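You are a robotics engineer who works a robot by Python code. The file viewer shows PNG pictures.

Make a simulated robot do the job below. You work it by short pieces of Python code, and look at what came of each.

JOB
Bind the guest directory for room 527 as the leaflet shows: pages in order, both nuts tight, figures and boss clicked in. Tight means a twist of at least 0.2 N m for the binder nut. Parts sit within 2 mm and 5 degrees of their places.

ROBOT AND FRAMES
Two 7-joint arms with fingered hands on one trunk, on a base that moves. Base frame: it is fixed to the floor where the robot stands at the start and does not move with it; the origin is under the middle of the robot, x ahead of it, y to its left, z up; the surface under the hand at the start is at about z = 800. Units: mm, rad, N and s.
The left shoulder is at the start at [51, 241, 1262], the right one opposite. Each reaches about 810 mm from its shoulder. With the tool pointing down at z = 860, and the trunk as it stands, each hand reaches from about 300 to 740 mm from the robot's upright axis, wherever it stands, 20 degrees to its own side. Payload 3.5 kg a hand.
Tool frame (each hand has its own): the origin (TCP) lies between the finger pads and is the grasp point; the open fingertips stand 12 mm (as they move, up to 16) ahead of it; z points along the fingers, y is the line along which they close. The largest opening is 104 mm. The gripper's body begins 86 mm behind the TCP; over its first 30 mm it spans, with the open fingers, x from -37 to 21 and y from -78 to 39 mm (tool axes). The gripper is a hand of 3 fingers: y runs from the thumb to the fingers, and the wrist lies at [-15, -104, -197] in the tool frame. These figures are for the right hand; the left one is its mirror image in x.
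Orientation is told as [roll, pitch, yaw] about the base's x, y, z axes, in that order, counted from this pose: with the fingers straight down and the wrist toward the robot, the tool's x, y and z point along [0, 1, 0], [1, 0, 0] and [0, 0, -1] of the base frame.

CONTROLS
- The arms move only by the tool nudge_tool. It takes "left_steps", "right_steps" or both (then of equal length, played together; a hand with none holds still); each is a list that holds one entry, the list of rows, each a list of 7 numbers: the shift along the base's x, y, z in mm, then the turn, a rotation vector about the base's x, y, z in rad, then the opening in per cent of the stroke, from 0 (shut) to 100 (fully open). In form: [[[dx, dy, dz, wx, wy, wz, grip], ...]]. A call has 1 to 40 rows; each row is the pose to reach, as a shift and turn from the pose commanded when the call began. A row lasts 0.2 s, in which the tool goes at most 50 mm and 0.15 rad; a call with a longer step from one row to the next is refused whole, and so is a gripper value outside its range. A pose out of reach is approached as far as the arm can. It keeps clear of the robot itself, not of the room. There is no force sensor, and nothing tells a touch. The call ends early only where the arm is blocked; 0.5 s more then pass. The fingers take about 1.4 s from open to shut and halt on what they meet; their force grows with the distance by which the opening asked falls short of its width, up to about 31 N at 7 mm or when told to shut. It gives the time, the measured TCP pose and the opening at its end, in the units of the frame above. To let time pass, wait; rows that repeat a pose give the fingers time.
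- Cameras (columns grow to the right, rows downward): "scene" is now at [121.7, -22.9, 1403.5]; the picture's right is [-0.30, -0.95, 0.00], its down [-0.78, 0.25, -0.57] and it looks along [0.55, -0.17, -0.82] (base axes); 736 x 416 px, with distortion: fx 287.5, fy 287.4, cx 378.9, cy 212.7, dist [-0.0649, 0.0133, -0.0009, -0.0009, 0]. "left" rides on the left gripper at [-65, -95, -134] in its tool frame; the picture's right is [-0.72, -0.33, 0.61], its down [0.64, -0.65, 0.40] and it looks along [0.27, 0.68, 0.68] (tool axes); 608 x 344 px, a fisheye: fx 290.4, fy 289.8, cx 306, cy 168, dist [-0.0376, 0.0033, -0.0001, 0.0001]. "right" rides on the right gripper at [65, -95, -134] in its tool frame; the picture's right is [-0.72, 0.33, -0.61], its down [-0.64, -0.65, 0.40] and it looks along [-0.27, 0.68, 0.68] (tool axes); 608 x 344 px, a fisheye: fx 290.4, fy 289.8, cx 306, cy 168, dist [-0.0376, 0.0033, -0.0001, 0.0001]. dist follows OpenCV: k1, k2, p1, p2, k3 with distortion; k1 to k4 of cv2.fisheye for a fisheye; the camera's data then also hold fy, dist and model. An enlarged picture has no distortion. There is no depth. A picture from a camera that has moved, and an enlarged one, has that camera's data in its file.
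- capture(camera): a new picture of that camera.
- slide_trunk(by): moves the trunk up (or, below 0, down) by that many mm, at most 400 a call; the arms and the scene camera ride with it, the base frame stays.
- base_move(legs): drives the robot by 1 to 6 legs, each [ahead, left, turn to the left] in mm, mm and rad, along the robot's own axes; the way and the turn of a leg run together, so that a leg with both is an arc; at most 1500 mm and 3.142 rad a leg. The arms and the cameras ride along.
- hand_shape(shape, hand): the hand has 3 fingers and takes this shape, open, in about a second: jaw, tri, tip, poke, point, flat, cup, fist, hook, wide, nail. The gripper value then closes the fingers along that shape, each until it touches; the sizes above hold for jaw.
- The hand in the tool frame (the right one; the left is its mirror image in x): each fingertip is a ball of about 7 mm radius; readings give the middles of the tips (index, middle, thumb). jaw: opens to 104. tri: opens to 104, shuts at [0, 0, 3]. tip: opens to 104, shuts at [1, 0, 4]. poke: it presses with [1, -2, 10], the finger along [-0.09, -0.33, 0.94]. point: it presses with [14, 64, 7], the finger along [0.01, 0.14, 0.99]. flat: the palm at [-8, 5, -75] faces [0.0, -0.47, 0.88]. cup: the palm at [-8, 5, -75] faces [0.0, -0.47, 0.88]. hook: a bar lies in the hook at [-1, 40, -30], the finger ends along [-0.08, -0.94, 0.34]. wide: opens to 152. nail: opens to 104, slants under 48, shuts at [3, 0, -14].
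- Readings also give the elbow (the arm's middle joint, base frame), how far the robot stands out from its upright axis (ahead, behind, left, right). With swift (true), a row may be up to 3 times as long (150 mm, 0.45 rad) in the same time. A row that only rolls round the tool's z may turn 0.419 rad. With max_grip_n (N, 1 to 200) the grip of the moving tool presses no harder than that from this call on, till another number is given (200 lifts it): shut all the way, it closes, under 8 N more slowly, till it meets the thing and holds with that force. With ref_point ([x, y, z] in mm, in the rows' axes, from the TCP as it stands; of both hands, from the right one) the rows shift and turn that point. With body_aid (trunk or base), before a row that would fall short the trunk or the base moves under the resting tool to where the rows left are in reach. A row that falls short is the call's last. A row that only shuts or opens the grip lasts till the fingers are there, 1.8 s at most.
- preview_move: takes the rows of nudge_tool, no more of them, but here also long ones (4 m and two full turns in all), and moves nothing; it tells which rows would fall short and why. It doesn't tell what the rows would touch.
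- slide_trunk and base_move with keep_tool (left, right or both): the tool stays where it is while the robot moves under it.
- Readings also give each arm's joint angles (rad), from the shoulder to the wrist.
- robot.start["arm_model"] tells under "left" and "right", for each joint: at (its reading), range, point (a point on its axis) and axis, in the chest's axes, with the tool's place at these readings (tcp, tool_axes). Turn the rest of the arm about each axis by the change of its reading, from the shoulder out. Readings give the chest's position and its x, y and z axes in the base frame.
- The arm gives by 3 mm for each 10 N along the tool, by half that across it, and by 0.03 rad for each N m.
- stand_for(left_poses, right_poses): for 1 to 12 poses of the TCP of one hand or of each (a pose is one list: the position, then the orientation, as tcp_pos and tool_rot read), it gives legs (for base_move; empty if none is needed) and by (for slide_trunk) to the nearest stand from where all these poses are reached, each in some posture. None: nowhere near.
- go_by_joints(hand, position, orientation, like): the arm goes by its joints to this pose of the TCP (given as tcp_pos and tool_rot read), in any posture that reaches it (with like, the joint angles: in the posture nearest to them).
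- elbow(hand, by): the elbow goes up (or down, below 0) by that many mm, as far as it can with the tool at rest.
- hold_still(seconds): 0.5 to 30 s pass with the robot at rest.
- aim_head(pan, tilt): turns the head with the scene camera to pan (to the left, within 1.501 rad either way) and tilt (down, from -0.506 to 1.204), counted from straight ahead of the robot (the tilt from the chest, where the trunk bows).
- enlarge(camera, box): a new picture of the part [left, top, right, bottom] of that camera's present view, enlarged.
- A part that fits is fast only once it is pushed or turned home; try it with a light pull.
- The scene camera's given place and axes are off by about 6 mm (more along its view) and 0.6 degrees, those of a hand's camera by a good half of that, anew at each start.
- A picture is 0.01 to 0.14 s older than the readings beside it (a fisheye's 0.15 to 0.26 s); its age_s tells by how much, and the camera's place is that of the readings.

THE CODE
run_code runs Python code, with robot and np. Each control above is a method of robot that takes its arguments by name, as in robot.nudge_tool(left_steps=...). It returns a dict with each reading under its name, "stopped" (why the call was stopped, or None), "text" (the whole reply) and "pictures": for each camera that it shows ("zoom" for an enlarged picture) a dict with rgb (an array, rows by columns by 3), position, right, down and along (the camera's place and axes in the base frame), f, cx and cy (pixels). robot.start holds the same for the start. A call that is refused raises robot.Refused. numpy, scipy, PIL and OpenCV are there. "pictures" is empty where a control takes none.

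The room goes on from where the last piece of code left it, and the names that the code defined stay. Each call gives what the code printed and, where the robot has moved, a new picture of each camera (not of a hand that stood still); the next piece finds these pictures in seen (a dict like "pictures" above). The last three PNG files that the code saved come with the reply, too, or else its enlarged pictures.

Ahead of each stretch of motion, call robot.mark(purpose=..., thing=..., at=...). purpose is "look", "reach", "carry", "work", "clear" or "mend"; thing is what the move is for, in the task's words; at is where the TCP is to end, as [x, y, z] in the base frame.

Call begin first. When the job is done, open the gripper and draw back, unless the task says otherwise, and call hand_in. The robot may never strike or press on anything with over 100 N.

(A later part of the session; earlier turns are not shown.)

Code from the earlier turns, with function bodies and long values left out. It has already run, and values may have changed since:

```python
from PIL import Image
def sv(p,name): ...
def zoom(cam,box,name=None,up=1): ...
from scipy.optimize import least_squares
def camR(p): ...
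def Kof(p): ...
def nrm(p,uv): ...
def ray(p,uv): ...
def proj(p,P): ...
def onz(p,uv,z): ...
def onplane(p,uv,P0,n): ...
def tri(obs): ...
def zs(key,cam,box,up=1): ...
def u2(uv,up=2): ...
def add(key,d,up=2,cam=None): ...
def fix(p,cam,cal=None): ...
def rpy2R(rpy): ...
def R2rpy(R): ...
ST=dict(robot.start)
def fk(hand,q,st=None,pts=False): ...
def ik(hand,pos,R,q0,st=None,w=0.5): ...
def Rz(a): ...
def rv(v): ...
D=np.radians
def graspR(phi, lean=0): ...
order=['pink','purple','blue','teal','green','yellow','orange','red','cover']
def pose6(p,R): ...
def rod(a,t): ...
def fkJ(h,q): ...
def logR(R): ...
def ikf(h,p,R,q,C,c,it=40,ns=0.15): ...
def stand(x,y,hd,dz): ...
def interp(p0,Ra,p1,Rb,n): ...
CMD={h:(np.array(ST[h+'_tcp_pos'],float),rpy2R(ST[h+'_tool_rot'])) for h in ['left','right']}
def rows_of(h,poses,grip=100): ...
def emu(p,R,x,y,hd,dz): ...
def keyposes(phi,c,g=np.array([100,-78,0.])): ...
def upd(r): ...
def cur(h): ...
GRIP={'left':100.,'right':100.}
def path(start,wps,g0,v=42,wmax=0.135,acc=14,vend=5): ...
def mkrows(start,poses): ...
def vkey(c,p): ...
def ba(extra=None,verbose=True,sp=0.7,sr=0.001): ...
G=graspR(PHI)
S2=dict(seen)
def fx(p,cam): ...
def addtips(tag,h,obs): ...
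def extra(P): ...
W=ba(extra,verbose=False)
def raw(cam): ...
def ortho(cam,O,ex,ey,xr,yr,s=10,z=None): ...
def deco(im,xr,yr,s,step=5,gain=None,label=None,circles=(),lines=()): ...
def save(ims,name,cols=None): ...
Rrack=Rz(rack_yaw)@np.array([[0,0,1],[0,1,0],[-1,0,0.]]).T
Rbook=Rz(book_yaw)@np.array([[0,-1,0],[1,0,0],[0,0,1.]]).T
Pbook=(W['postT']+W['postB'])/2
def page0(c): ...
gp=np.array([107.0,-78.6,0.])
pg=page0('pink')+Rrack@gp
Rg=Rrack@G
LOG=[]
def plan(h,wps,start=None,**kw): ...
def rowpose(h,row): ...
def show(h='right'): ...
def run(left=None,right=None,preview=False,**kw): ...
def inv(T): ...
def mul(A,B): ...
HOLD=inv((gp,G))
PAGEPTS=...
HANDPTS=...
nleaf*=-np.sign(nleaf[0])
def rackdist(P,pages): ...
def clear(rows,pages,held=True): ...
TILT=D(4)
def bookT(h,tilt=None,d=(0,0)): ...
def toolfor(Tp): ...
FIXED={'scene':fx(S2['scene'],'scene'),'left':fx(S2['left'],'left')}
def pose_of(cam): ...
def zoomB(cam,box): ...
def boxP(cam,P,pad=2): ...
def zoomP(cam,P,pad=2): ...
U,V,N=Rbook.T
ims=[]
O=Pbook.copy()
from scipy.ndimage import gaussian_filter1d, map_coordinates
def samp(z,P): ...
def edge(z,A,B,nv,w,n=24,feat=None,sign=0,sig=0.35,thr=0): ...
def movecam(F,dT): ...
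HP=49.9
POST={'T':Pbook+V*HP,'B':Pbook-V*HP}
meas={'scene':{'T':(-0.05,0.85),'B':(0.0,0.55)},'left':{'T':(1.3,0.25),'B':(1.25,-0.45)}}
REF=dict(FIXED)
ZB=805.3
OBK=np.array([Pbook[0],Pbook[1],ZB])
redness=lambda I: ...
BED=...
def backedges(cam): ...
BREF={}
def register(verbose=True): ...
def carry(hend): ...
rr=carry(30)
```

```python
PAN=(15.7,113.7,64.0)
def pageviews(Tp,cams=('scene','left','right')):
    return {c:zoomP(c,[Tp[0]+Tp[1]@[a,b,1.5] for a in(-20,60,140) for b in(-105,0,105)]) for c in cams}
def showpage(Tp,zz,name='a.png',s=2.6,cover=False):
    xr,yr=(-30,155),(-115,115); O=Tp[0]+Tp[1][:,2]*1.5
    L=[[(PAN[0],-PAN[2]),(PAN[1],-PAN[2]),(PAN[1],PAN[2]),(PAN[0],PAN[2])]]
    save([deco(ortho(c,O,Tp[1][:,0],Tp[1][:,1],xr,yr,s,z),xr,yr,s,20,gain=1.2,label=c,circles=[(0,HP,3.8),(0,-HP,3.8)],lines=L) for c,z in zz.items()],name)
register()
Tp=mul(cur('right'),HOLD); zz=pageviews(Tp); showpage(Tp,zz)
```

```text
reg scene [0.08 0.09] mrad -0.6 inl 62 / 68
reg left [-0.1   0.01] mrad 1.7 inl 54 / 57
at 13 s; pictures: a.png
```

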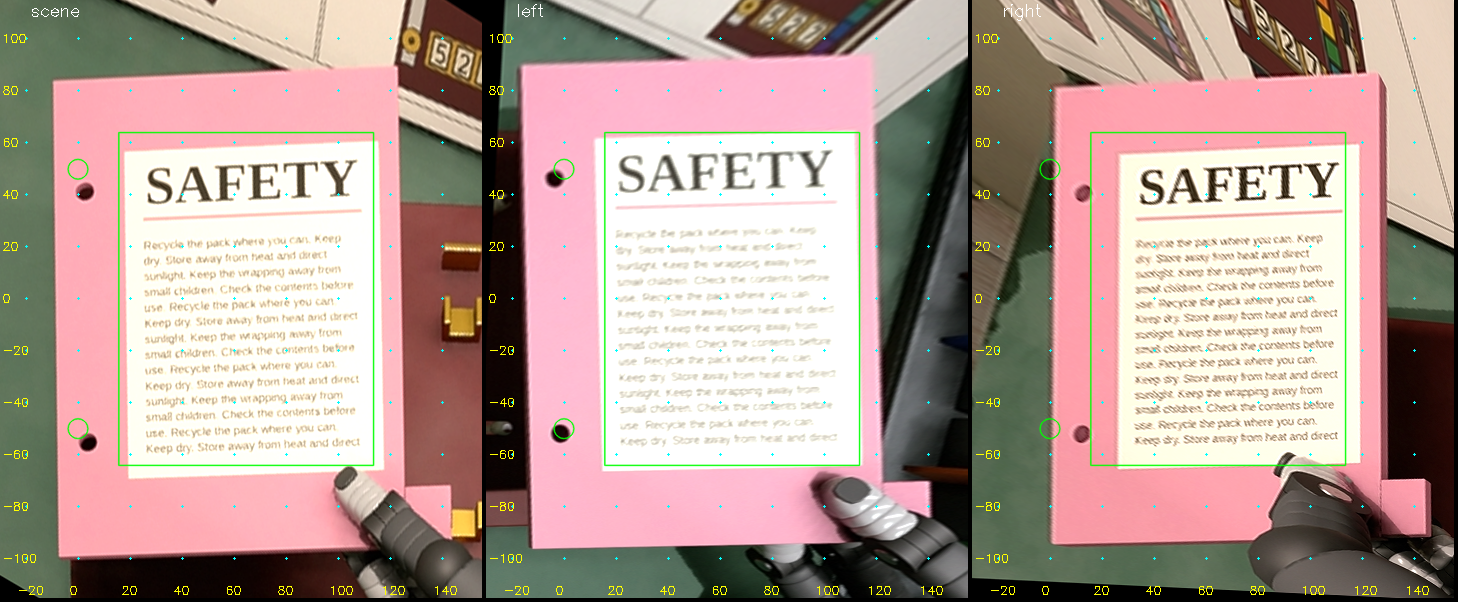

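```python
def chroma(I): return I/(I.sum(-1,keepdims=True)+10)
def dT(T,x): return (T[0]+x[:3],rv(x[3:6]/100)@T[1])
def fitpage(Tp,zz,cams=('scene','left'),ws=(9,5,2.5,1.5),free=False,verbose=True):
    global PAN
    for w in ws:
        obs=[]; O=Tp[0]+Tp[1][:,2]*1.5; u,v,n=Tp[1].T; a,b,h=PAN
        for c in cams:
            z=zz[c]; I,_=samp(z,O+np.linspace(30,100,30)[:,None,None]*u+np.linspace(-45,45,30)[None,:,None]*v); I=I.reshape(-1,3); pc=np.median(I[I.sum(1)>=np.median(I.sum(1))],axis=0)
            I,_=samp(z,O+np.linspace(10,90,20)[:,None,None]*u+np.array([-79,79])[None,:,None]*v); bc=np.median(I.reshape(-1,3),axis=0)
            if w>3: dc=chroma(pc)-chroma(bc); feat=lambda I:np.clip((chroma(I)-chroma(bc))@dc/(dc@dc),0,1)
            else: dc=pc-bc; feat=lambda I:(I-bc)@dc/(dc@dc)
            for k,(A,B,nv) in enumerate([((a,-h+4),(a,h-4),-u),((b,-h+12),(b,h-4),u),((a+4,h),(b-4,h),v),((a+4,-h),(b-25,-h),-v)]):
                P,st=edge(z,O+u*A[0]+v*A[1],O+u*B[0]+v*B[1],nv,w,n=24,feat=feat,sign=-1,thr=0.015,sig=0.5 if w>3 else 0.3)
                for p in P: d=p-z['position']; obs.append((z['position'],d/np.linalg.norm(d),k,cams.index(c)))
        o=np.array([x[0] for x in obs]); d=np.array([x[1] for x in obs]); K=np.array([x[2] for x in obs]); CC=np.array([x[3] for x in obs])
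        def f(x):
            T=dT(Tp,x); O=T[0]+T[1][:,2]*1.5; n=T[1][:,2]; X=(o+d*(((O-o)@n)/(d@n))[:,None]-O)@T[1]
            b2,h2=(b+x[6],h+x[7]) if free else (b,h)
            return np.choose(K,[X[:,0]-a,X[:,0]-b2,X[:,1]-h2,X[:,1]+h2])
        s=least_squares(f,np.zeros(8 if free else 6),loss='soft_l1' if w>3 else 'cauchy',f_scale=0.3 if w>3 else 0.15); Tp=dT(Tp,s.x)
        if free: PAN=(a,b+s.x[6],h+s.x[7])
    if verbose: print('fit',len(K),'inl',(np.abs(s.fun)<0.35).sum(),[[round(float(np.median(s.fun[(K==k)&(CC==i)])),2) if ((K==k)&(CC==i)).any() else None for k in range(4)] for i in range(len(cams))])
    return Tp
def report(Tp):
    Q=Rbook.T@Tp[1]; 
    print('holes (u,v,h of mid-plane over post top):',*[(k,(Tp[0]+Tp[1][:,1]*s*HP-POST[k])@Rbook) for k,s in (('T',1),('B',-1))],'tilt',round(np.degrees(np.arcsin(Q[2,0])),2),'roll',round(np.degrees(np.arcsin(Q[2,1])),2))
def showholes(Tp,name='b.png',cams=('scene','left'),top=1.5,rad=3.9):
    ims=[];O=Tp[0]+Tp[1][:,2]*top
    for c in cams:
        for s in (1,-1):
            ims.append(deco(ortho(c,O+Tp[1][:,1]*s*HP,Tp[1][:,0],Tp[1][:,1],(-8,8),(-8,8),22),(-8,8),(-8,8),22,2,label=c+(' T' if s>0 else ' B'),circles=[(0,0,rad)]))
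    save(ims,name)
Tp=fitpage(Tp,zz); Tp=fitpage(Tp,zz,ws=(2,1.5),free=True); print(PAN); report(Tp); showpage(Tp,zz); showholes(Tp)
H2=mul(inv(cur('right')),Tp); print(inv(H2)[0],np.degrees(logR(H2[1]@HOLD[1].T)))
```

```text
fit 168 inl 135 [[-0.03, 1.12, -0.04, -0.0], [-0.04, 0.05, None, 0.15]]
fit 168 inl 165 [[-0.01, 0.02, -0.01, 0.02], [0.0, -0.06, None, -0.1]]
(15.7, np.float64(114.88922177611953), np.float64(64.05962679380983))
holes (u,v,h of mid-plane over post top): ('T', array([ 4.19, -1.79, 25.03])) ('B', array([ 4.99, -1.78, 26.49])) tilt 5.85 roll -0.84
[104.16 -77.88   2.43] [-1.5  -0.95 -0.97]
at 13 s; pictures: a.png, b.png
```

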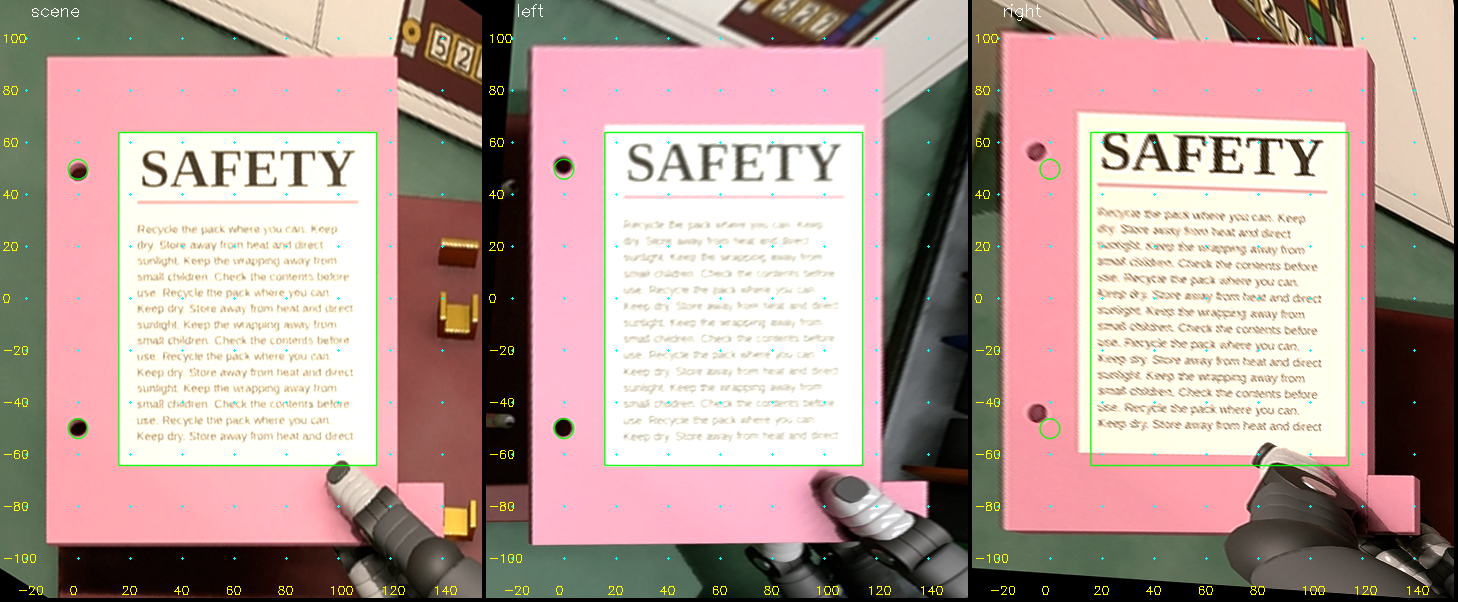

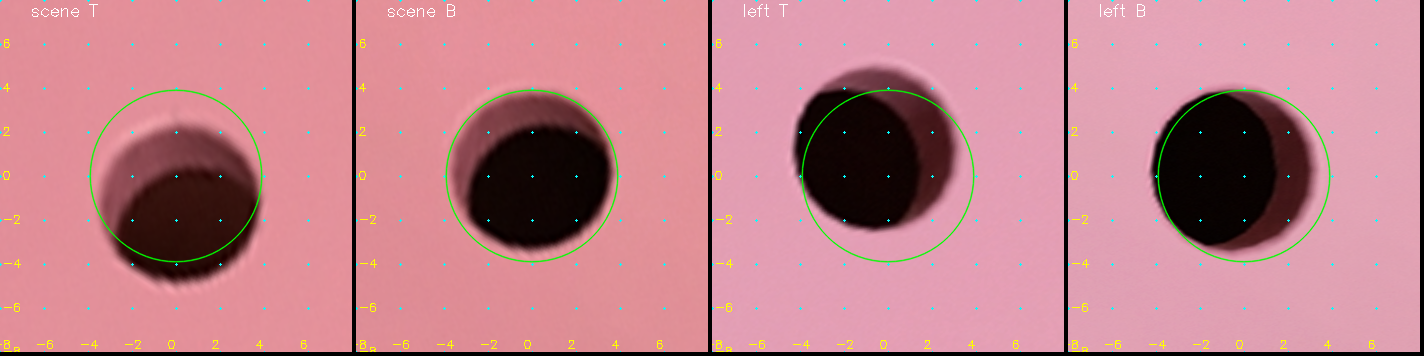

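```python
def lineinl(s,t,tol):
    n=len(s); best=np.zeros(n,bool)
    for i in range(n):
        for j in range(i+3,n):
            if abs(s[j]-s[i])<8: continue
            k=(t[j]-t[i])/(s[j]-s[i])
            if abs(k)>0.2: continue
            m=np.abs(t-t[i]-k*(s-s[i]))<tol
            if m.sum()>best.sum(): best=m
    return best
def fitpage(Tp,zz,cams=('scene','left'),ws=(9,6,3,2),free=False,verbose=True):
    global PAN
    for w in ws:
        obs=[]; O=Tp[0]+Tp[1][:,2]*1.5; u,v,n=Tp[1].T; a,b,h=PAN
        for c in cams:
            z=zz[c]; I,_=samp(z,O+np.linspace(30,100,30)[:,None,None]*u+np.linspace(-45,45,30)[None,:,None]*v); I=I.reshape(-1,3); pc=np.median(I[I.sum(1)>=np.median(I.sum(1))],axis=0)
            I,_=samp(z,O+np.linspace(10,90,20)[:,None,None]*u+np.array([-79,79])[None,:,None]*v); bc=np.median(I.reshape(-1,3),axis=0)
            if w>3: dc=chroma(pc)-chroma(bc); feat=lambda I:np.clip((chroma(I)-chroma(bc))@dc/(dc@dc),-0.3,1)
            else: dc=pc-bc; feat=lambda I:(I-bc)@dc/(dc@dc)
            for k,(A,B,nv) in enumerate([((a,-h+4),(a,h-4),-u),((b,-h+12),(b,h-4),u),((a+4,h),(b-4,h),v),((a+4,-h),(b-25,-h),-v)]):
                P,st=edge(z,O+u*A[0]+v*A[1],O+u*B[0]+v*B[1],nv,w,n=24,feat=feat,sign=-1,thr=0.012,sig=0.5 if w>3 else 0.3)
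                if len(P)<6: continue
                m=lineinl((P-O)@np.cross(n,nv),(P-O)@nv,0.5 if w>3 else 0.2)
                if m.sum()<8: continue
                for p in P[m]: d=p-z['position']; obs.append((z['position'],d/np.linalg.norm(d),k,cams.index(c)))
        o=np.array([x[0] for x in obs]); d=np.array([x[1] for x in obs]); K=np.array([x[2] for x in obs]); CC=np.array([x[3] for x in obs])
        def f(x):
            T=dT(Tp,x); O=T[0]+T[1][:,2]*1.5; n=T[1][:,2]; X=(o+d*(((O-o)@n)/(d@n))[:,None]-O)@T[1]
            b2,h2=(b+x[6],h+x[7]) if free else (b,h)
            return np.choose(K,[X[:,0]-a,X[:,0]-b2,X[:,1]-h2,X[:,1]+h2])
        s=least_squares(f,np.zeros(8 if free else 6),loss='soft_l1',f_scale=0.7); Tp=dT(Tp,s.x)
        if free: PAN=(a,b+s.x[6],h+s.x[7])
    if verbose: print('fit',len(K),'rms',round(float(np.sqrt(np.mean(s.fun**2))),2),[[round(float(np.median(s.fun[(K==k)&(CC==i)])),2) if ((K==k)&(CC==i)).any() else None for k in range(4)] for i in range(len(cams))])
    return Tp
Tp=fitpage(Tp,zz,free=True); print(PAN); report(Tp); showpage(Tp,zz); showholes(Tp)
H2=mul(inv(cur('right')),Tp); print(inv(H2)[0],np.degrees(logR(H2[1]@HOLD[1].T)))
```

```text
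fit 192 rms 0.61 [[-0.15, -0.08, -1.15, -0.0], [0.14, 0.09, 1.14, 0.01]]
(15.7, np.float64(114.9117762463962), np.float64(65.00930330909046))
holes (u,v,h of mid-plane over post top): ('T', array([ 4.42, -0.84, 24.32])) ('B', array([ 4.94, -0.81, 26.52])) tilt 5.9 roll -1.26
[104.27 -78.64   2.07] [-1.88 -0.81 -0.74]
at 13 s; pictures: a.png, b.png
```

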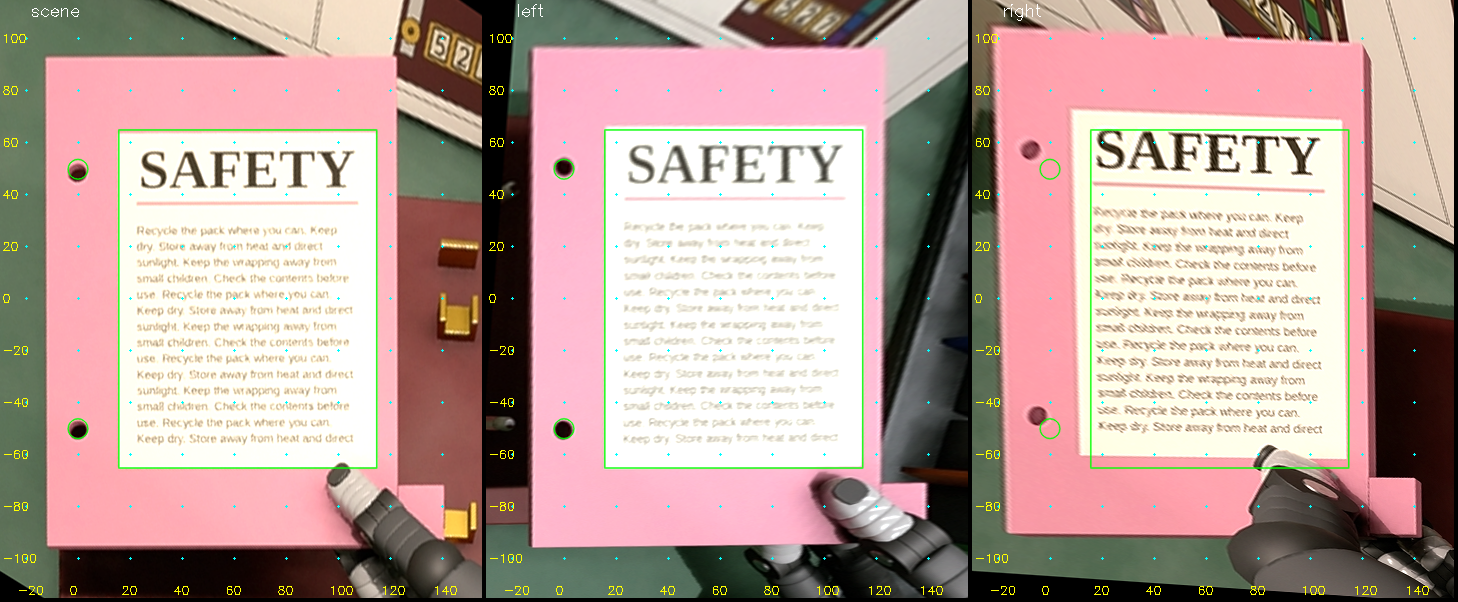

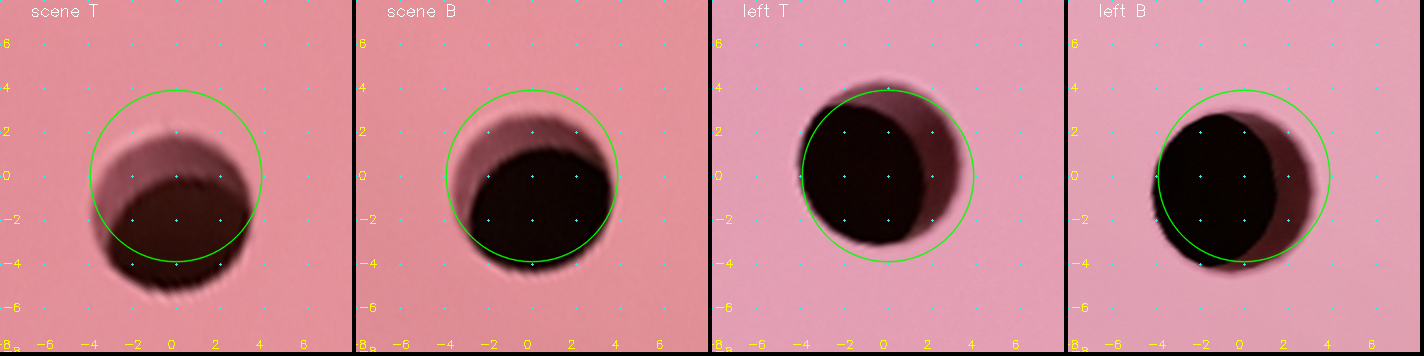

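```python
print([(c,z['age_s']) for c,z in zz.items()])
for c in ['scene','left','right']:
    T1=fitpage(Tp,zz,cams=(c,)); print(c); report(T1)
r=robot.capture(camera='left'); print(r['text'][:300]); sv(r['pictures']['left'],'a.png')
print(r['pictures']['left']['position'],FIXED['left']['position'],REF['left']['position'],S2['left']['position'])
sv(zz['left'],'b.png'); print({k:v for k,v in zz['left'].items() if k!='rgb'})
```

```text
[('scene', 0.074), ('left', 0.186), ('right', 0.224)]
fit 96 rms 0.04 [[-0.0, -0.0, 0.0, 0.0]]
scene
holes (u,v,h of mid-plane over post top): ('T', array([ 4.16, -1.72, 23.91])) ('B', array([ 5.  , -1.66, 27.48])) tilt 5.77 roll -2.05
fit 94 rms 0.08 [[0.0, 0.02, 0.0, 0.03]]
left
holes (u,v,h of mid-plane over post top): ('T', array([ 2.58, -1.09, 27.25])) ('B', array([ 3.9 , -1.07, 27.96])) tilt 5.35 roll -0.41
fit 93 rms 0.04 [[-0.01, -0.0, -0.0, 0.0]]
right
holes (u,v,h of mid-plane over post top): ('T', array([ 1.01,  3.33, 25.63])) ('B', array([ 2.08,  3.35, 27.18])) tilt 4.76 roll -0.89
taken
[ 359.8  224.1 1108.3] [ 360.72  225.66 1106.88] [ 360.97  225.74 1106.88] [ 360.1  224.1 1107.9]
{'position': array([ 360.72,  225.66, 1106.88]), 'right': array([-0.55, -0.57, -0.61]), 'down': array([-0.39,  0.82, -0.41]), 'along': array([ 0.74,  0.02, -0.68]), 'f': 303.7, 'cx': -43.3, 'cy': 651.0, 'age_s': 0.186}
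at 13 s; pictures: a.png, b.png
```

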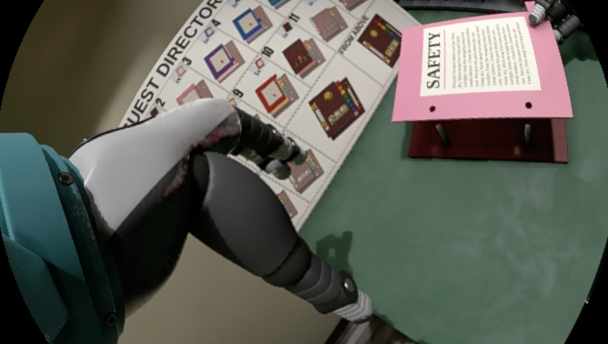

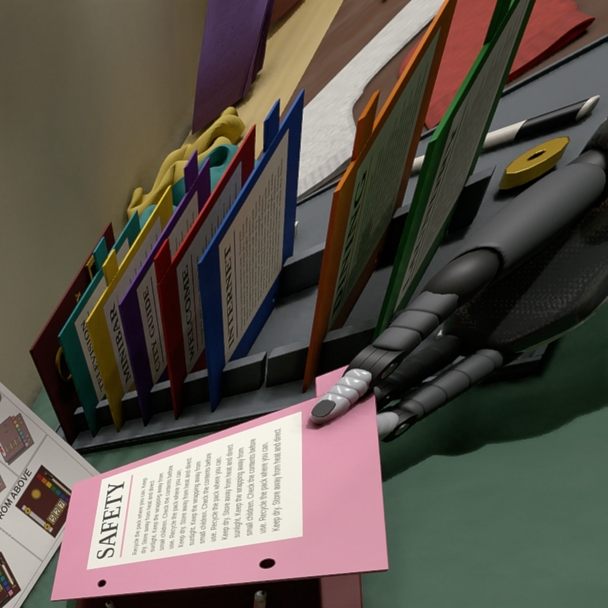

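```python
upd(robot.hold_still(seconds=0.5)); show(); print(ST['right_fingertips'])
register(); zz=pageviews(Tp)
for c in [('scene',),('left',),('right',),('scene','left')]:
    T1=fitpage(Tp,zz,cams=c); print(c); report(T1)
Tp=T1; showholes(Tp)
```

```text
right t 13.1 tcp [432.4 -36.3 888.6] err [ 0.59 -1.81  2.56] mrad [-4.  3. -7.] w 0.0 q [-0.18  0.07 -0.51  2.06  0.23 -0.97  2.69] elb [106.3, -369.0, 962.9] chestz 1264.2 stop None
[[7.3, 5.0, 3.1], [-7.2, 5.7, 4.4], [0.9, -6.3, 2.8]]
reg scene [0.08 0.09] mrad -1.1 inl 63 / 75
reg left [0.02 0.02] mrad -0.0 inl 56 / 56
fit 96 rms 0.04 [[-0.01, -0.0, 0.01, 0.01]]
('scene',)
holes (u,v,h of mid-plane over post top): ('T', array([ 6.42,  0.06, 22.66])) ('B', array([ 5.46,  0.12, 25.96])) tilt 6.55 roll -1.89
fit 92 rms 0.09 [[-0.0, 0.02, -0.01, 0.01]]
('left',)
holes (u,v,h of mid-plane over post top): ('T', array([ 6.62,  1.55, 20.92])) ('B', array([ 5.44,  1.59, 23.59])) tilt 7.49 roll -1.53
fit 92 rms 0.06 [[-0.0, 0.01, -0.0, 0.01]]
('right',)
holes (u,v,h of mid-plane over post top): ('T', array([ 4.04,  5.05, 20.65])) ('B', array([ 3.53,  5.1 , 23.67])) tilt 6.66 roll -1.74
fit 188 rms 0.3 [[-0.35, 0.11, -0.41, -0.19], [0.03, 0.18, 0.37, 0.26]]
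('scene', 'left')
holes (u,v,h of mid-plane over post top): ('T', array([ 6.72,  1.34, 20.78])) ('B', array([ 5.43,  1.38, 23.56])) tilt 7.44 roll -1.6
at 13 s; pictures: scene, b.png
```

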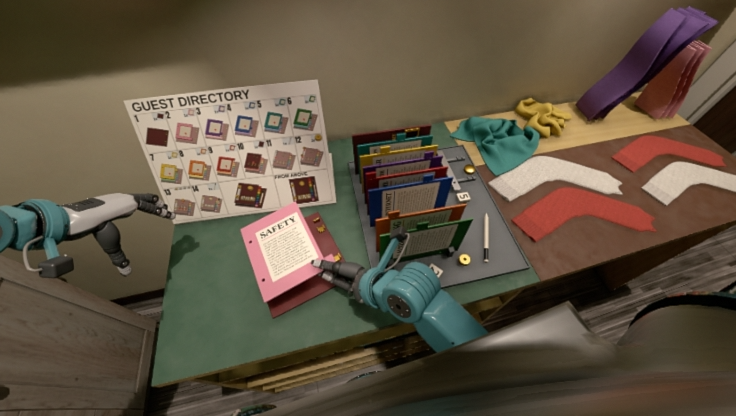

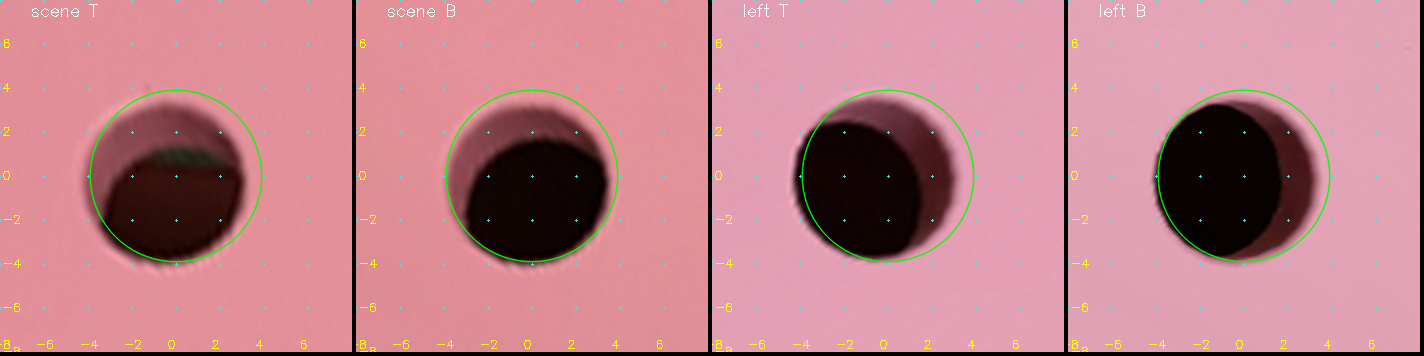

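```python
def meas(cs=(('scene',),('left',),('scene','left')),reg=True):
    global Tp,zz
    if reg: register(False)
    zz=pageviews(Tp,('scene','left'))
    for c in cs:
        T1=fitpage(Tp,zz,cams=c,verbose=len(c)>1); print(c,end=' '); report(T1)
    Tp=T1; H2=mul(inv(cur('right')),Tp); print('tcp in page',inv(H2)[0],np.degrees(logR(H2[1]@HOLD[1].T)))
    Image.new('RGB',(8,8)).save('a.png')
upd(robot.hold_still(seconds=0.5)); show(); print(ST['right_fingertips']); meas()
```

```text
right t 13.6 tcp [432.5 -36.2 888.7] err [ 0.69 -1.71  2.66] mrad [-3.  3. -7.] w 0.0 q [-0.18  0.07 -0.51  2.06  0.23 -0.97  2.69] elb [106.3, -369.0, 962.9] chestz 1264.2 stop None
[[7.3, 5.0, 3.1], [-8.7, 6.1, 3.8], [0.9, -6.3, 2.8]]
('scene',) holes (u,v,h of mid-plane over post top): ('T', array([ 5.4 , -0.6 , 22.84])) ('B', array([ 5.04, -0.53, 26.44])) tilt 6.24 roll -2.07
('left',) holes (u,v,h of mid-plane over post top): ('T', array([ 5.74,  0.87, 20.96])) ('B', array([ 5.14,  0.92, 23.97])) tilt 7.17 roll -1.73
fit 188 rms 0.28 [[-0.35, 0.1, -0.38, -0.2], [0.04, 0.18, 0.33, 0.27]]
('scene', 'left') holes (u,v,h of mid-plane over post top): ('T', array([ 5.69,  0.65, 21.02])) ('B', array([ 5.  ,  0.7 , 24.12])) tilt 7.06 roll -1.78
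tcp in page [104.85 -79.1    2.22] [-3.02 -0.13 -1.39]
at 14 s; pictures: scene, a.png
```

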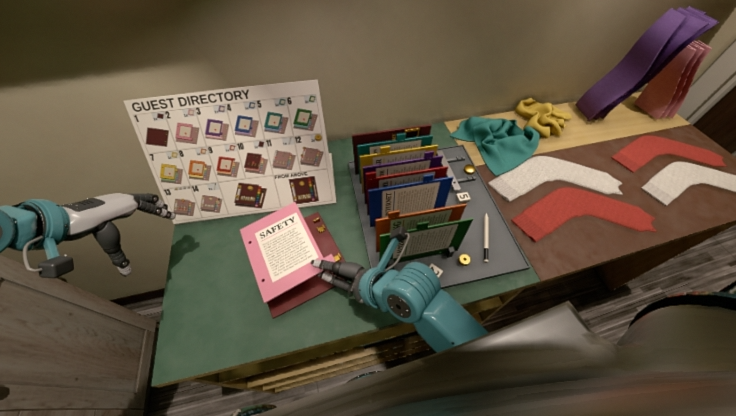

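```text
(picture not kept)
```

```python
TILT=D(6)
def correct(Tgoal): return mul(mul(Tgoal,inv(Tp)),CMD['right'])
Tg=bookT(4.5); T=correct(Tg); print(T[0],CMD['right'][0])
run(right=plan('right',[dict(p=T[0],R=T[1],v=8)],vend=3,acc=4)); print(ST['right_fingertips']); Tp=Tg; meas(); showholes(Tp)
```

```text
[429.66 -30.41 863.62] [431.81 -34.49 886.04]
right t 14.7 tcp [429.5 -32.7 865.2] err [-0.16 -2.29  1.58] mrad [-5.  5. -6.] w 0.0 q [-0.19  0.08 -0.52  1.97  0.27 -0.83  2.64] elb [105.5, -375.3, 967.3] chestz 1264.2 stop None
[[7.3, 5.0, 3.1], [-8.0, 5.5, 5.0], [0.9, -6.3, 2.8]]
('scene',) holes (u,v,h of mid-plane over post top): ('T', array([-0.81, -2.57,  6.46])) ('B', array([ 0.21, -2.56,  7.89])) tilt 4.95 roll -0.82
('left',) holes (u,v,h of mid-plane over post top): ('T', array([-1.05, -1.11,  6.25])) ('B', array([ 0.15, -1.1 ,  7.11])) tilt 5.86 roll -0.5
fit 185 rms 0.59 [[-0.43, -0.11, -0.91, -0.46], [0.3, 0.26, 1.01, 0.63]]
('scene', 'left') holes (u,v,h of mid-plane over post top): ('T', array([-0.44, -1.62,  5.2 ])) ('B', array([ 0.45, -1.61,  6.17])) tilt 6.06 roll -0.56
tcp in page [103.98 -79.45  -0.81] [-3.32 -0.65 -1.12]
at 15 s; pictures: scene, right, a.png, b.png
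```

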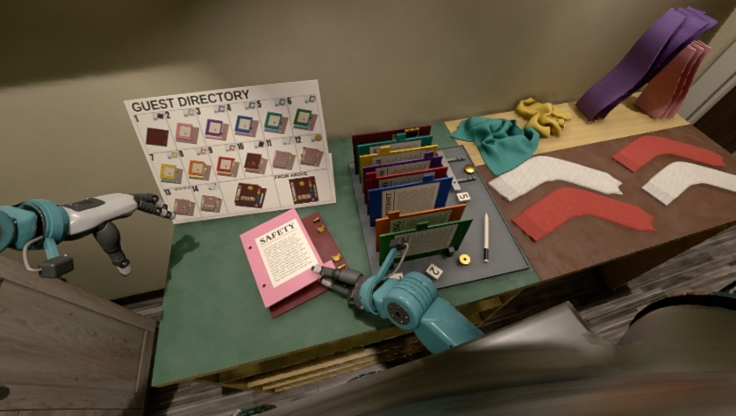

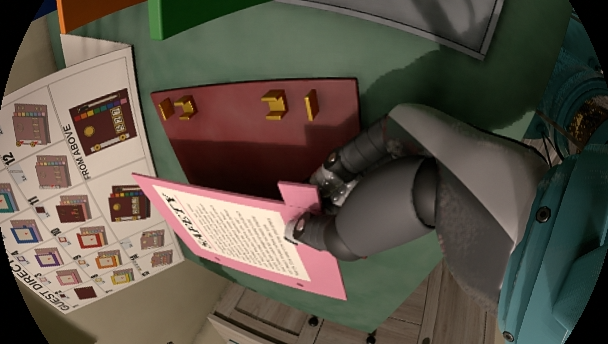

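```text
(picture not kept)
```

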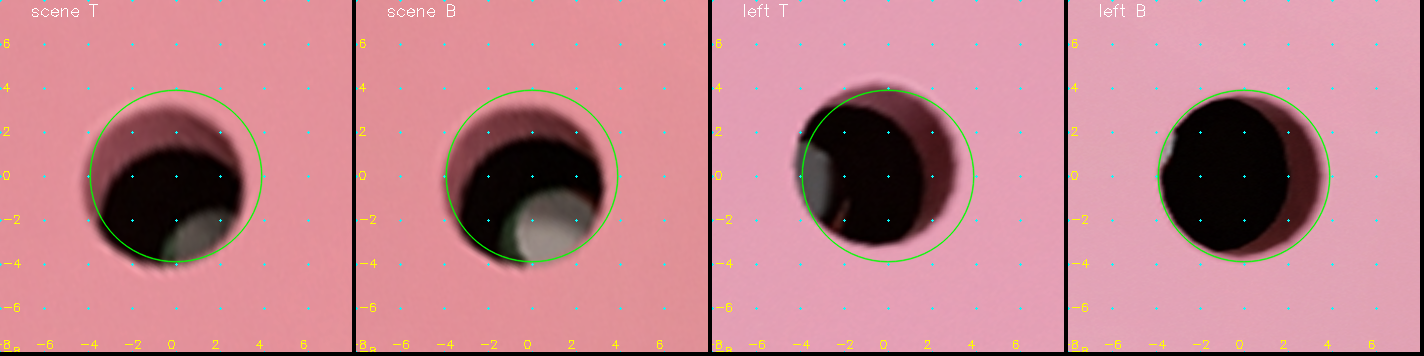

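```python
PAN=(16.0,115.2,64.9)
p,R=CMD['right']; dv=V*1.9+U*0.3; Q=Rz(-D(0.5))
p1=Pbook+Q@(p-Pbook)+dv; R1=Q@R
rr=mkrows(CMD['right'],[(p1+[0,0,-z],R1,0) for z in (0.5,1.5,3,4.5,6.5,8.5,10.5,11.5)])
run(right=rr); print(ST['right_fingertips']); Tp=bookT(-6); meas(); showholes(Tp)
```

```text
right t 16.5 tcp [432.  -31.9 852.9] err [ 1.56 -2.24  0.78] mrad [ 2.  4. -4.] w 0.0 q [-0.18  0.09 -0.53  1.93  0.28 -0.78  2.65] elb [104.1, -379.3, 963.3] chestz 1264.5 stop None
[[7.3, 5.0, 3.1], [-8.0, 5.5, 5.0], [0.9, -6.3, 2.8]]
('scene',) holes (u,v,h of mid-plane over post top): ('T', array([-0.86, -0.07,  2.39])) ('B', array([-0.71, -0.07,  2.79])) tilt 1.51 roll -0.23
('left',) holes (u,v,h of mid-plane over post top): ('T', array([-1.18,  1.14,  0.84])) ('B', array([-0.97,  1.14,  0.65])) tilt 2.64 roll 0.11
fit 192 rms 0.32 [[-0.26, 0.09, -0.48, -0.26], [0.01, 0.16, 0.43, 0.16]]
('scene', 'left') holes (u,v,h of mid-plane over post top): ('T', array([-0.75,  1.07,  0.28])) ('B', array([-0.78,  1.07,  0.2 ])) tilt 2.67 roll 0.05
tcp in page [105.29 -78.46  -0.77] [-1.2  -0.44  1.03]
at 17 s; pictures: scene, right, a.png, b.png
```

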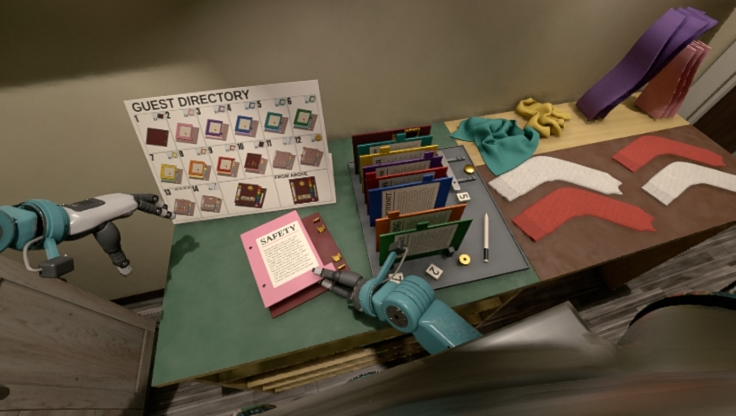

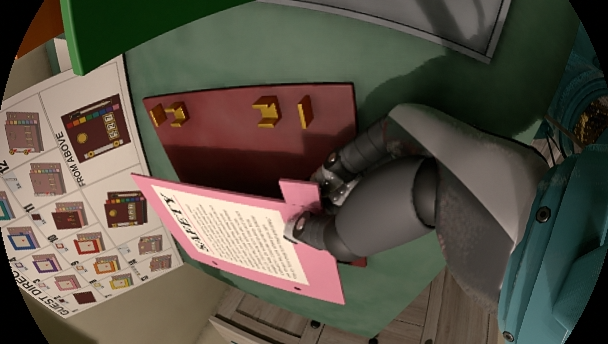

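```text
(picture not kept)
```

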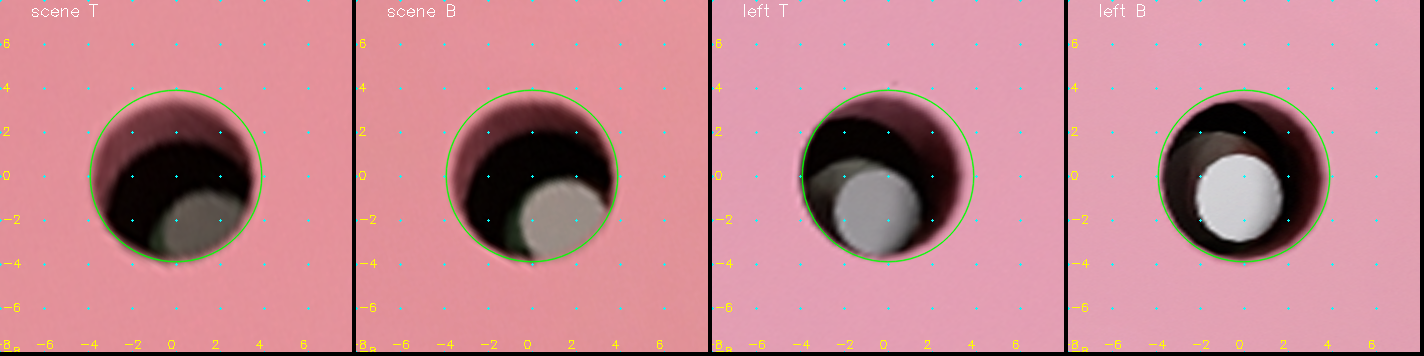

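```python
p,R=CMD['right']; dv=U*1.0-V*1.3
rr=mkrows(CMD['right'],[(p+dv*0.6,R,0),(p+dv+[0,0,-0.5],R,0),(p+dv+[0,0,-1],R,0)])
run(right=rr); print(ST['right_fingertips']); meas((('scene','left'),)); showholes(Tp)
```

```text
right t 17.3 tcp [428.9 -32.7 852.1] err [-0.73 -1.61  0.98] mrad [ 1.  3. -6.] w 0.0 q [-0.19  0.09 -0.52  1.93  0.28 -0.78  2.65] elb [103.6, -379.6, 963.7] chestz 1264.5 stop None
[[7.3, 5.0, 3.1], [-8.6, 4.8, 3.7], [0.9, -6.3, 2.8]]
fit 192 rms 0.37 [[-0.33, 0.07, -0.44, -0.42], [0.03, 0.19, 0.52, 0.23]]
('scene', 'left') holes (u,v,h of mid-plane over post top): ('T', array([-0.28, -0.56, -4.72])) ('B', array([-0.07, -0.53, -2.53])) tilt 2.75 roll -1.26
tcp in page [104.1  -80.41   0.39] [-2.2  -0.76  1.81]
at 17 s; pictures: scene, a.png, b.png
```

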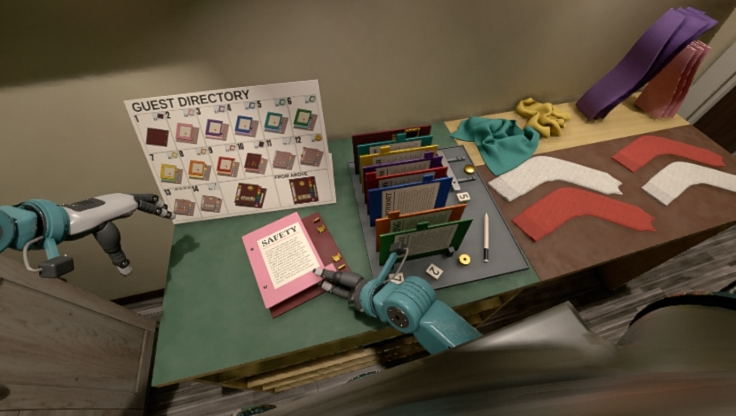

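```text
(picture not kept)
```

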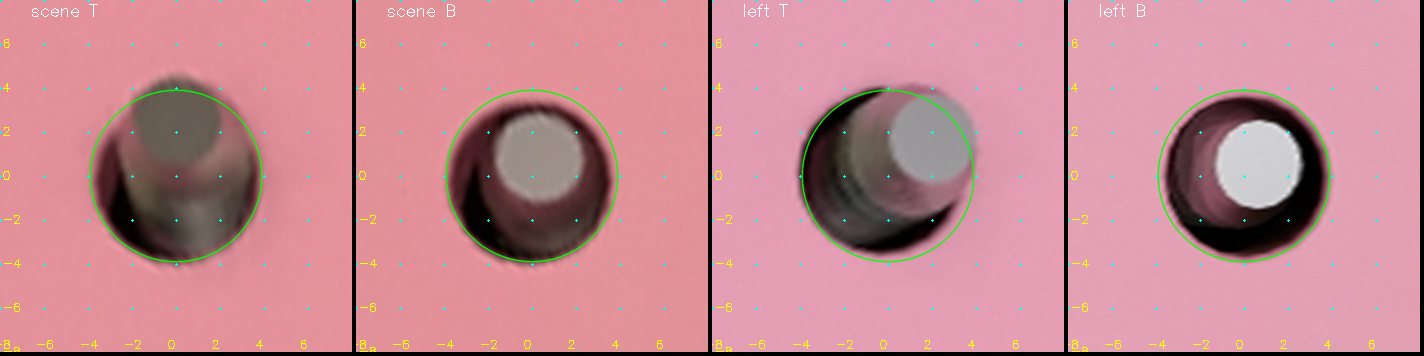

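```python
def release(k,back=38):
    p,R=CMD['right']; zb=-R[:,2].copy(); zb[2]=0; zb/=np.linalg.norm(zb)
    zt=805.3+3*k+30; dz=min(zt-p[2],3); Rr=R@rv([-D(20),0,0])
    L=[(p+[0,0,dz*0.1],R@rv([-D(3),0,0]),8),(p+[0,0,dz*0.35],R@rv([-D(9),0,0]),11),(p+[0,0,dz*0.7]+zb*1,R@rv([-D(15),0,0]),12),(p+[0,0,dz]+zb*3,Rr,12)]
    L+=[(p+[0,0,dz]+zb*b,Rr,12) for b in (8,16,27,back)]
    return L
rr=mkrows(CMD['right'],release(0)); print(clear(rr,order[1:],False).min(1))
if run(right=rr,preview=True):
    robot.mark(purpose='clear',thing='pink page',at=list(map(float,rowpose('right',rr[-1])[0]))); run(right=rr)
    Tp=bookT(805.3+1.5-Pbook[2],0); meas((('scene','left'),)); sv(zz['left'],'a.png'); sv(zz['scene'],'b.png')
```

```text
[99. 15. 99.  7.]
8 rows; every row is in reach
right t 19.3 tcp [411.7 -66.7 836.7] err [ 0.69 -2.49  1.4 ] mrad [-4.  3. -6.] w 13.7 q [-0.17  0.04 -0.53  2.06  0.04 -1.27  2.76] elb [105.3, -361.0, 963.4] chestz 1264.2 stop None
fit 192 rms 0.14 [[-0.14, 0.08, -0.17, -0.04], [-0.02, 0.05, 0.11, 0.09]]
('scene', 'left') holes (u,v,h of mid-plane over post top): ('T', array([  0.68,  -0.33, -29.01])) ('B', array([ -0.37,   0.53, -15.98])) tilt -3.05 roll -7.5
tcp in page [ 129.62 -108.84    3.35] [16.62 -1.68 10.35]
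at 19 s; pictures: scene, right, a.png, b.png
```

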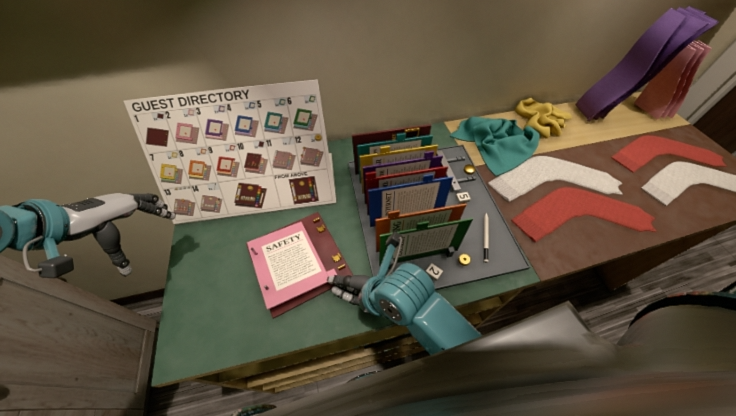

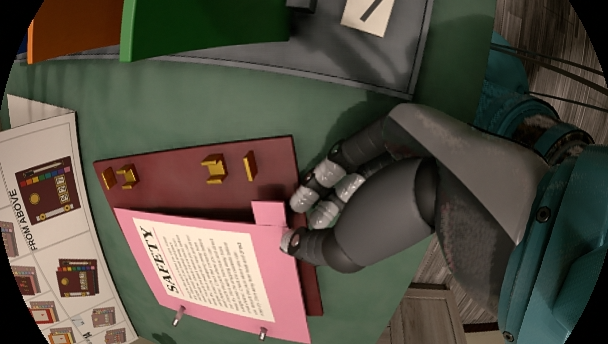

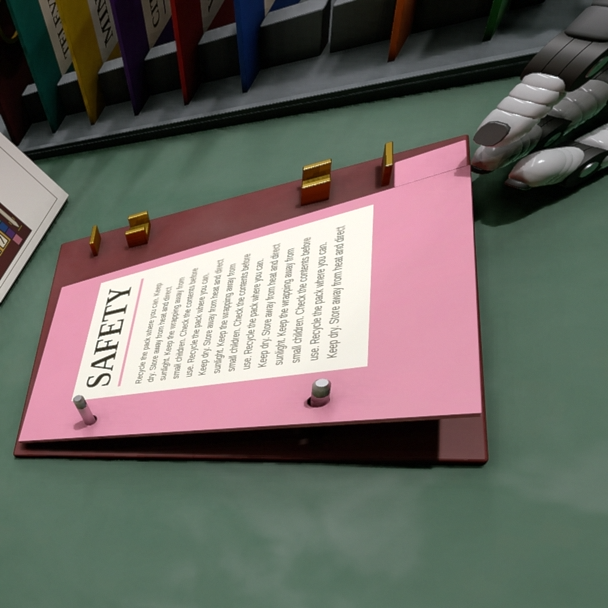

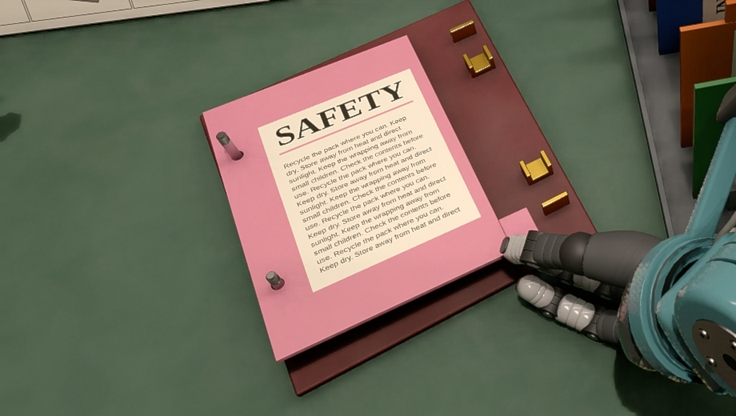

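```python
p,R=CMD['right']; Rp=Rbook@G@rv([-D(38),0,0])
q=OBK+U*103-V*70; 
rr=plan('right',[dict(p=p+[0,0,30],R=R@rv([-D(8),0,0]),r=12),dict(p=[q[0],q[1],866],R=Rp,r=12),dict(p=[q[0],q[1],832],R=Rp,v=9)],vend=3)
print(clear(rr,order[1:],False).min(1))
if run(right=rr,preview=True):
    robot.mark(purpose='mend',thing='press the pink page down the posts',at=[float(q[0]),float(q[1]),832]); run(right=rr)
    Tp=bookT(805.3+1.5-Pbook[2],0); meas((('scene','left'),)); sv(zz['left'],'a.png')
```

```text
[99. 30. 99. 12.]
8 rows; every row is in reach
right t 21.4 tcp [438.8 -30.1 832.7] err [ 0.51 -2.4   0.7 ] mrad [-5.  2. -6.] w 12.7 q [ 0.22 -0.04 -0.69  1.8   0.09 -1.67  3.  ] elb [213.1, -313.4, 965.3] chestz 1264.5 stop None
fit 179 rms 0.19 [[-0.2, -0.08, -0.22, -0.12], [0.1, 0.12, 0.1, 0.28]]
('scene', 'left') holes (u,v,h of mid-plane over post top): ('T', array([  0.49,  -0.33, -42.19])) ('B', array([ -0.89,  -0.32, -41.9 ])) tilt 0.48 roll -0.17
tcp in page [106.78 -68.75  25.08] [37.89  0.5  -0.04]
at 21 s; pictures: scene, right, a.png
```

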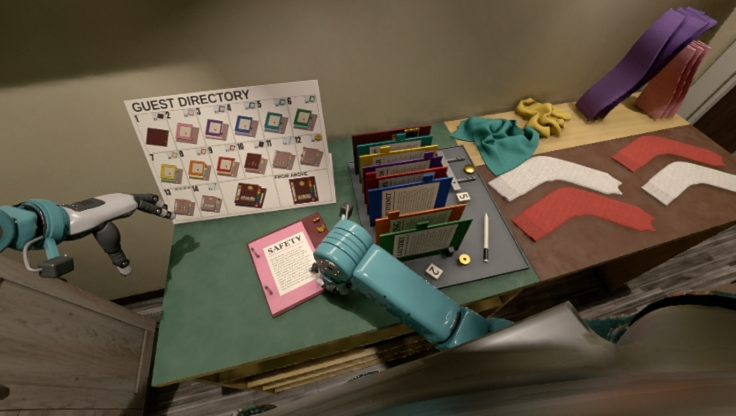

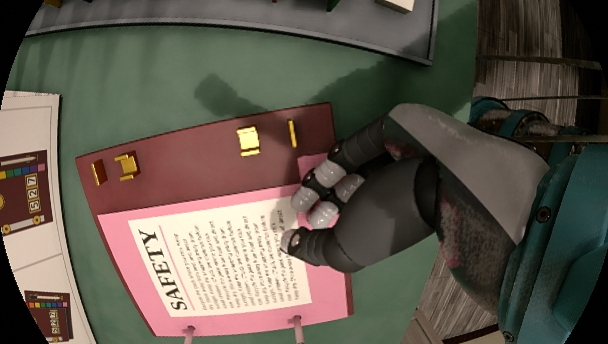

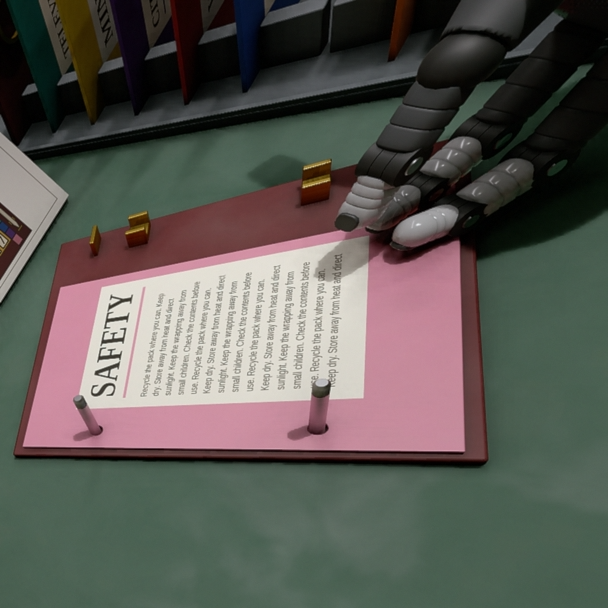

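```python
L=[l for l in LOG if l[0]=='right']; be=np.mean([l[2] for l in L],0); bw=np.mean([l[3] for l in L],0)/1000; print(be,bw)
CMD['right']=(CMD['right'][0]+be,rv(bw)@CMD['right'][1]); LOG.clear()
def slerp(Ra,Rb,s): return rv(logR(Rb@Ra.T)*s)@Ra
def reach_wps(c,start):
    p,R=start; g=gp if c!='cover' else gp+[3,-7,0]
    pg=page0(c)+Rrack@g; Rg=Rrack@G; Rf=Rbook@G@rv([-D(10),0,0])
    return [dict(p=p+[12,0,0]+[0,0,960-p[2]],R=Rf,r=45,g=12),dict(p=[500+0.15*(pg[0]-500),-180,1040],R=slerp(Rf,Rg,0.45),r=70,g=10),dict(p=pg-Rg[:,2]*70+[0,0,28],R=Rg,r=30,g=10),dict(p=pg-Rg[:,2]*32,R=Rg,r=14,g=10,v=25),dict(p=pg,R=Rg,v=14,g=10)],pg
def dummy(): Image.new('RGB',(8,8)).save('a.png')
wps,pg=reach_wps('purple',CMD['right']); rr=plan('right',wps); rr.append(rr[-1][:6]+[0]); print(clear(rr,order[2:],False)[[1,3]])
if run(right=rr,preview=True):
    robot.mark(purpose='reach',thing='purple page',at=list(map(float,pg))); run(right=rr,max_grip_n=20); print(ST['right_fingertips'])
    zs('a','right',[220,130,380,290],1)
```

```text
[ 0.48 -2.03  1.64] [-0.    0.   -0.01]
[[ 53.  58.  58.  58.  40.  17.  16.  19.  24.  31.  45.  57.  48.  42.  43.  49.  53.  58.  50.  29.  12.   7.   4.   4.]
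 [ 18.  30.  54.  84. 113. 137. 150. 162. 175. 188. 199. 205. 203. 200. 196. 193. 190. 187. 169. 146. 130. 120. 114. 114.]]
24 rows; every row is in reach
right t 27.5 tcp [ 647.7 -317.2  925.6] err [-0.03  0.85 -1.66] mrad [-0. -4.  3.] w 2.0 q [ 0.35  0.73 -0.18  1.41  1.57 -0.84  0.13] elb [283.4, -530.7, 1047.6] chestz 1264.2 stop None
[[6.1, 6.0, 3.2], [-10.7, 6.0, 3.2], [0.0, -6.5, 1.6]]
a (608, 608, 3) 997.1 328.0 138.6 [ 0.65  0.43 -0.63]
at 28 s; pictures: scene, right, a.png
```

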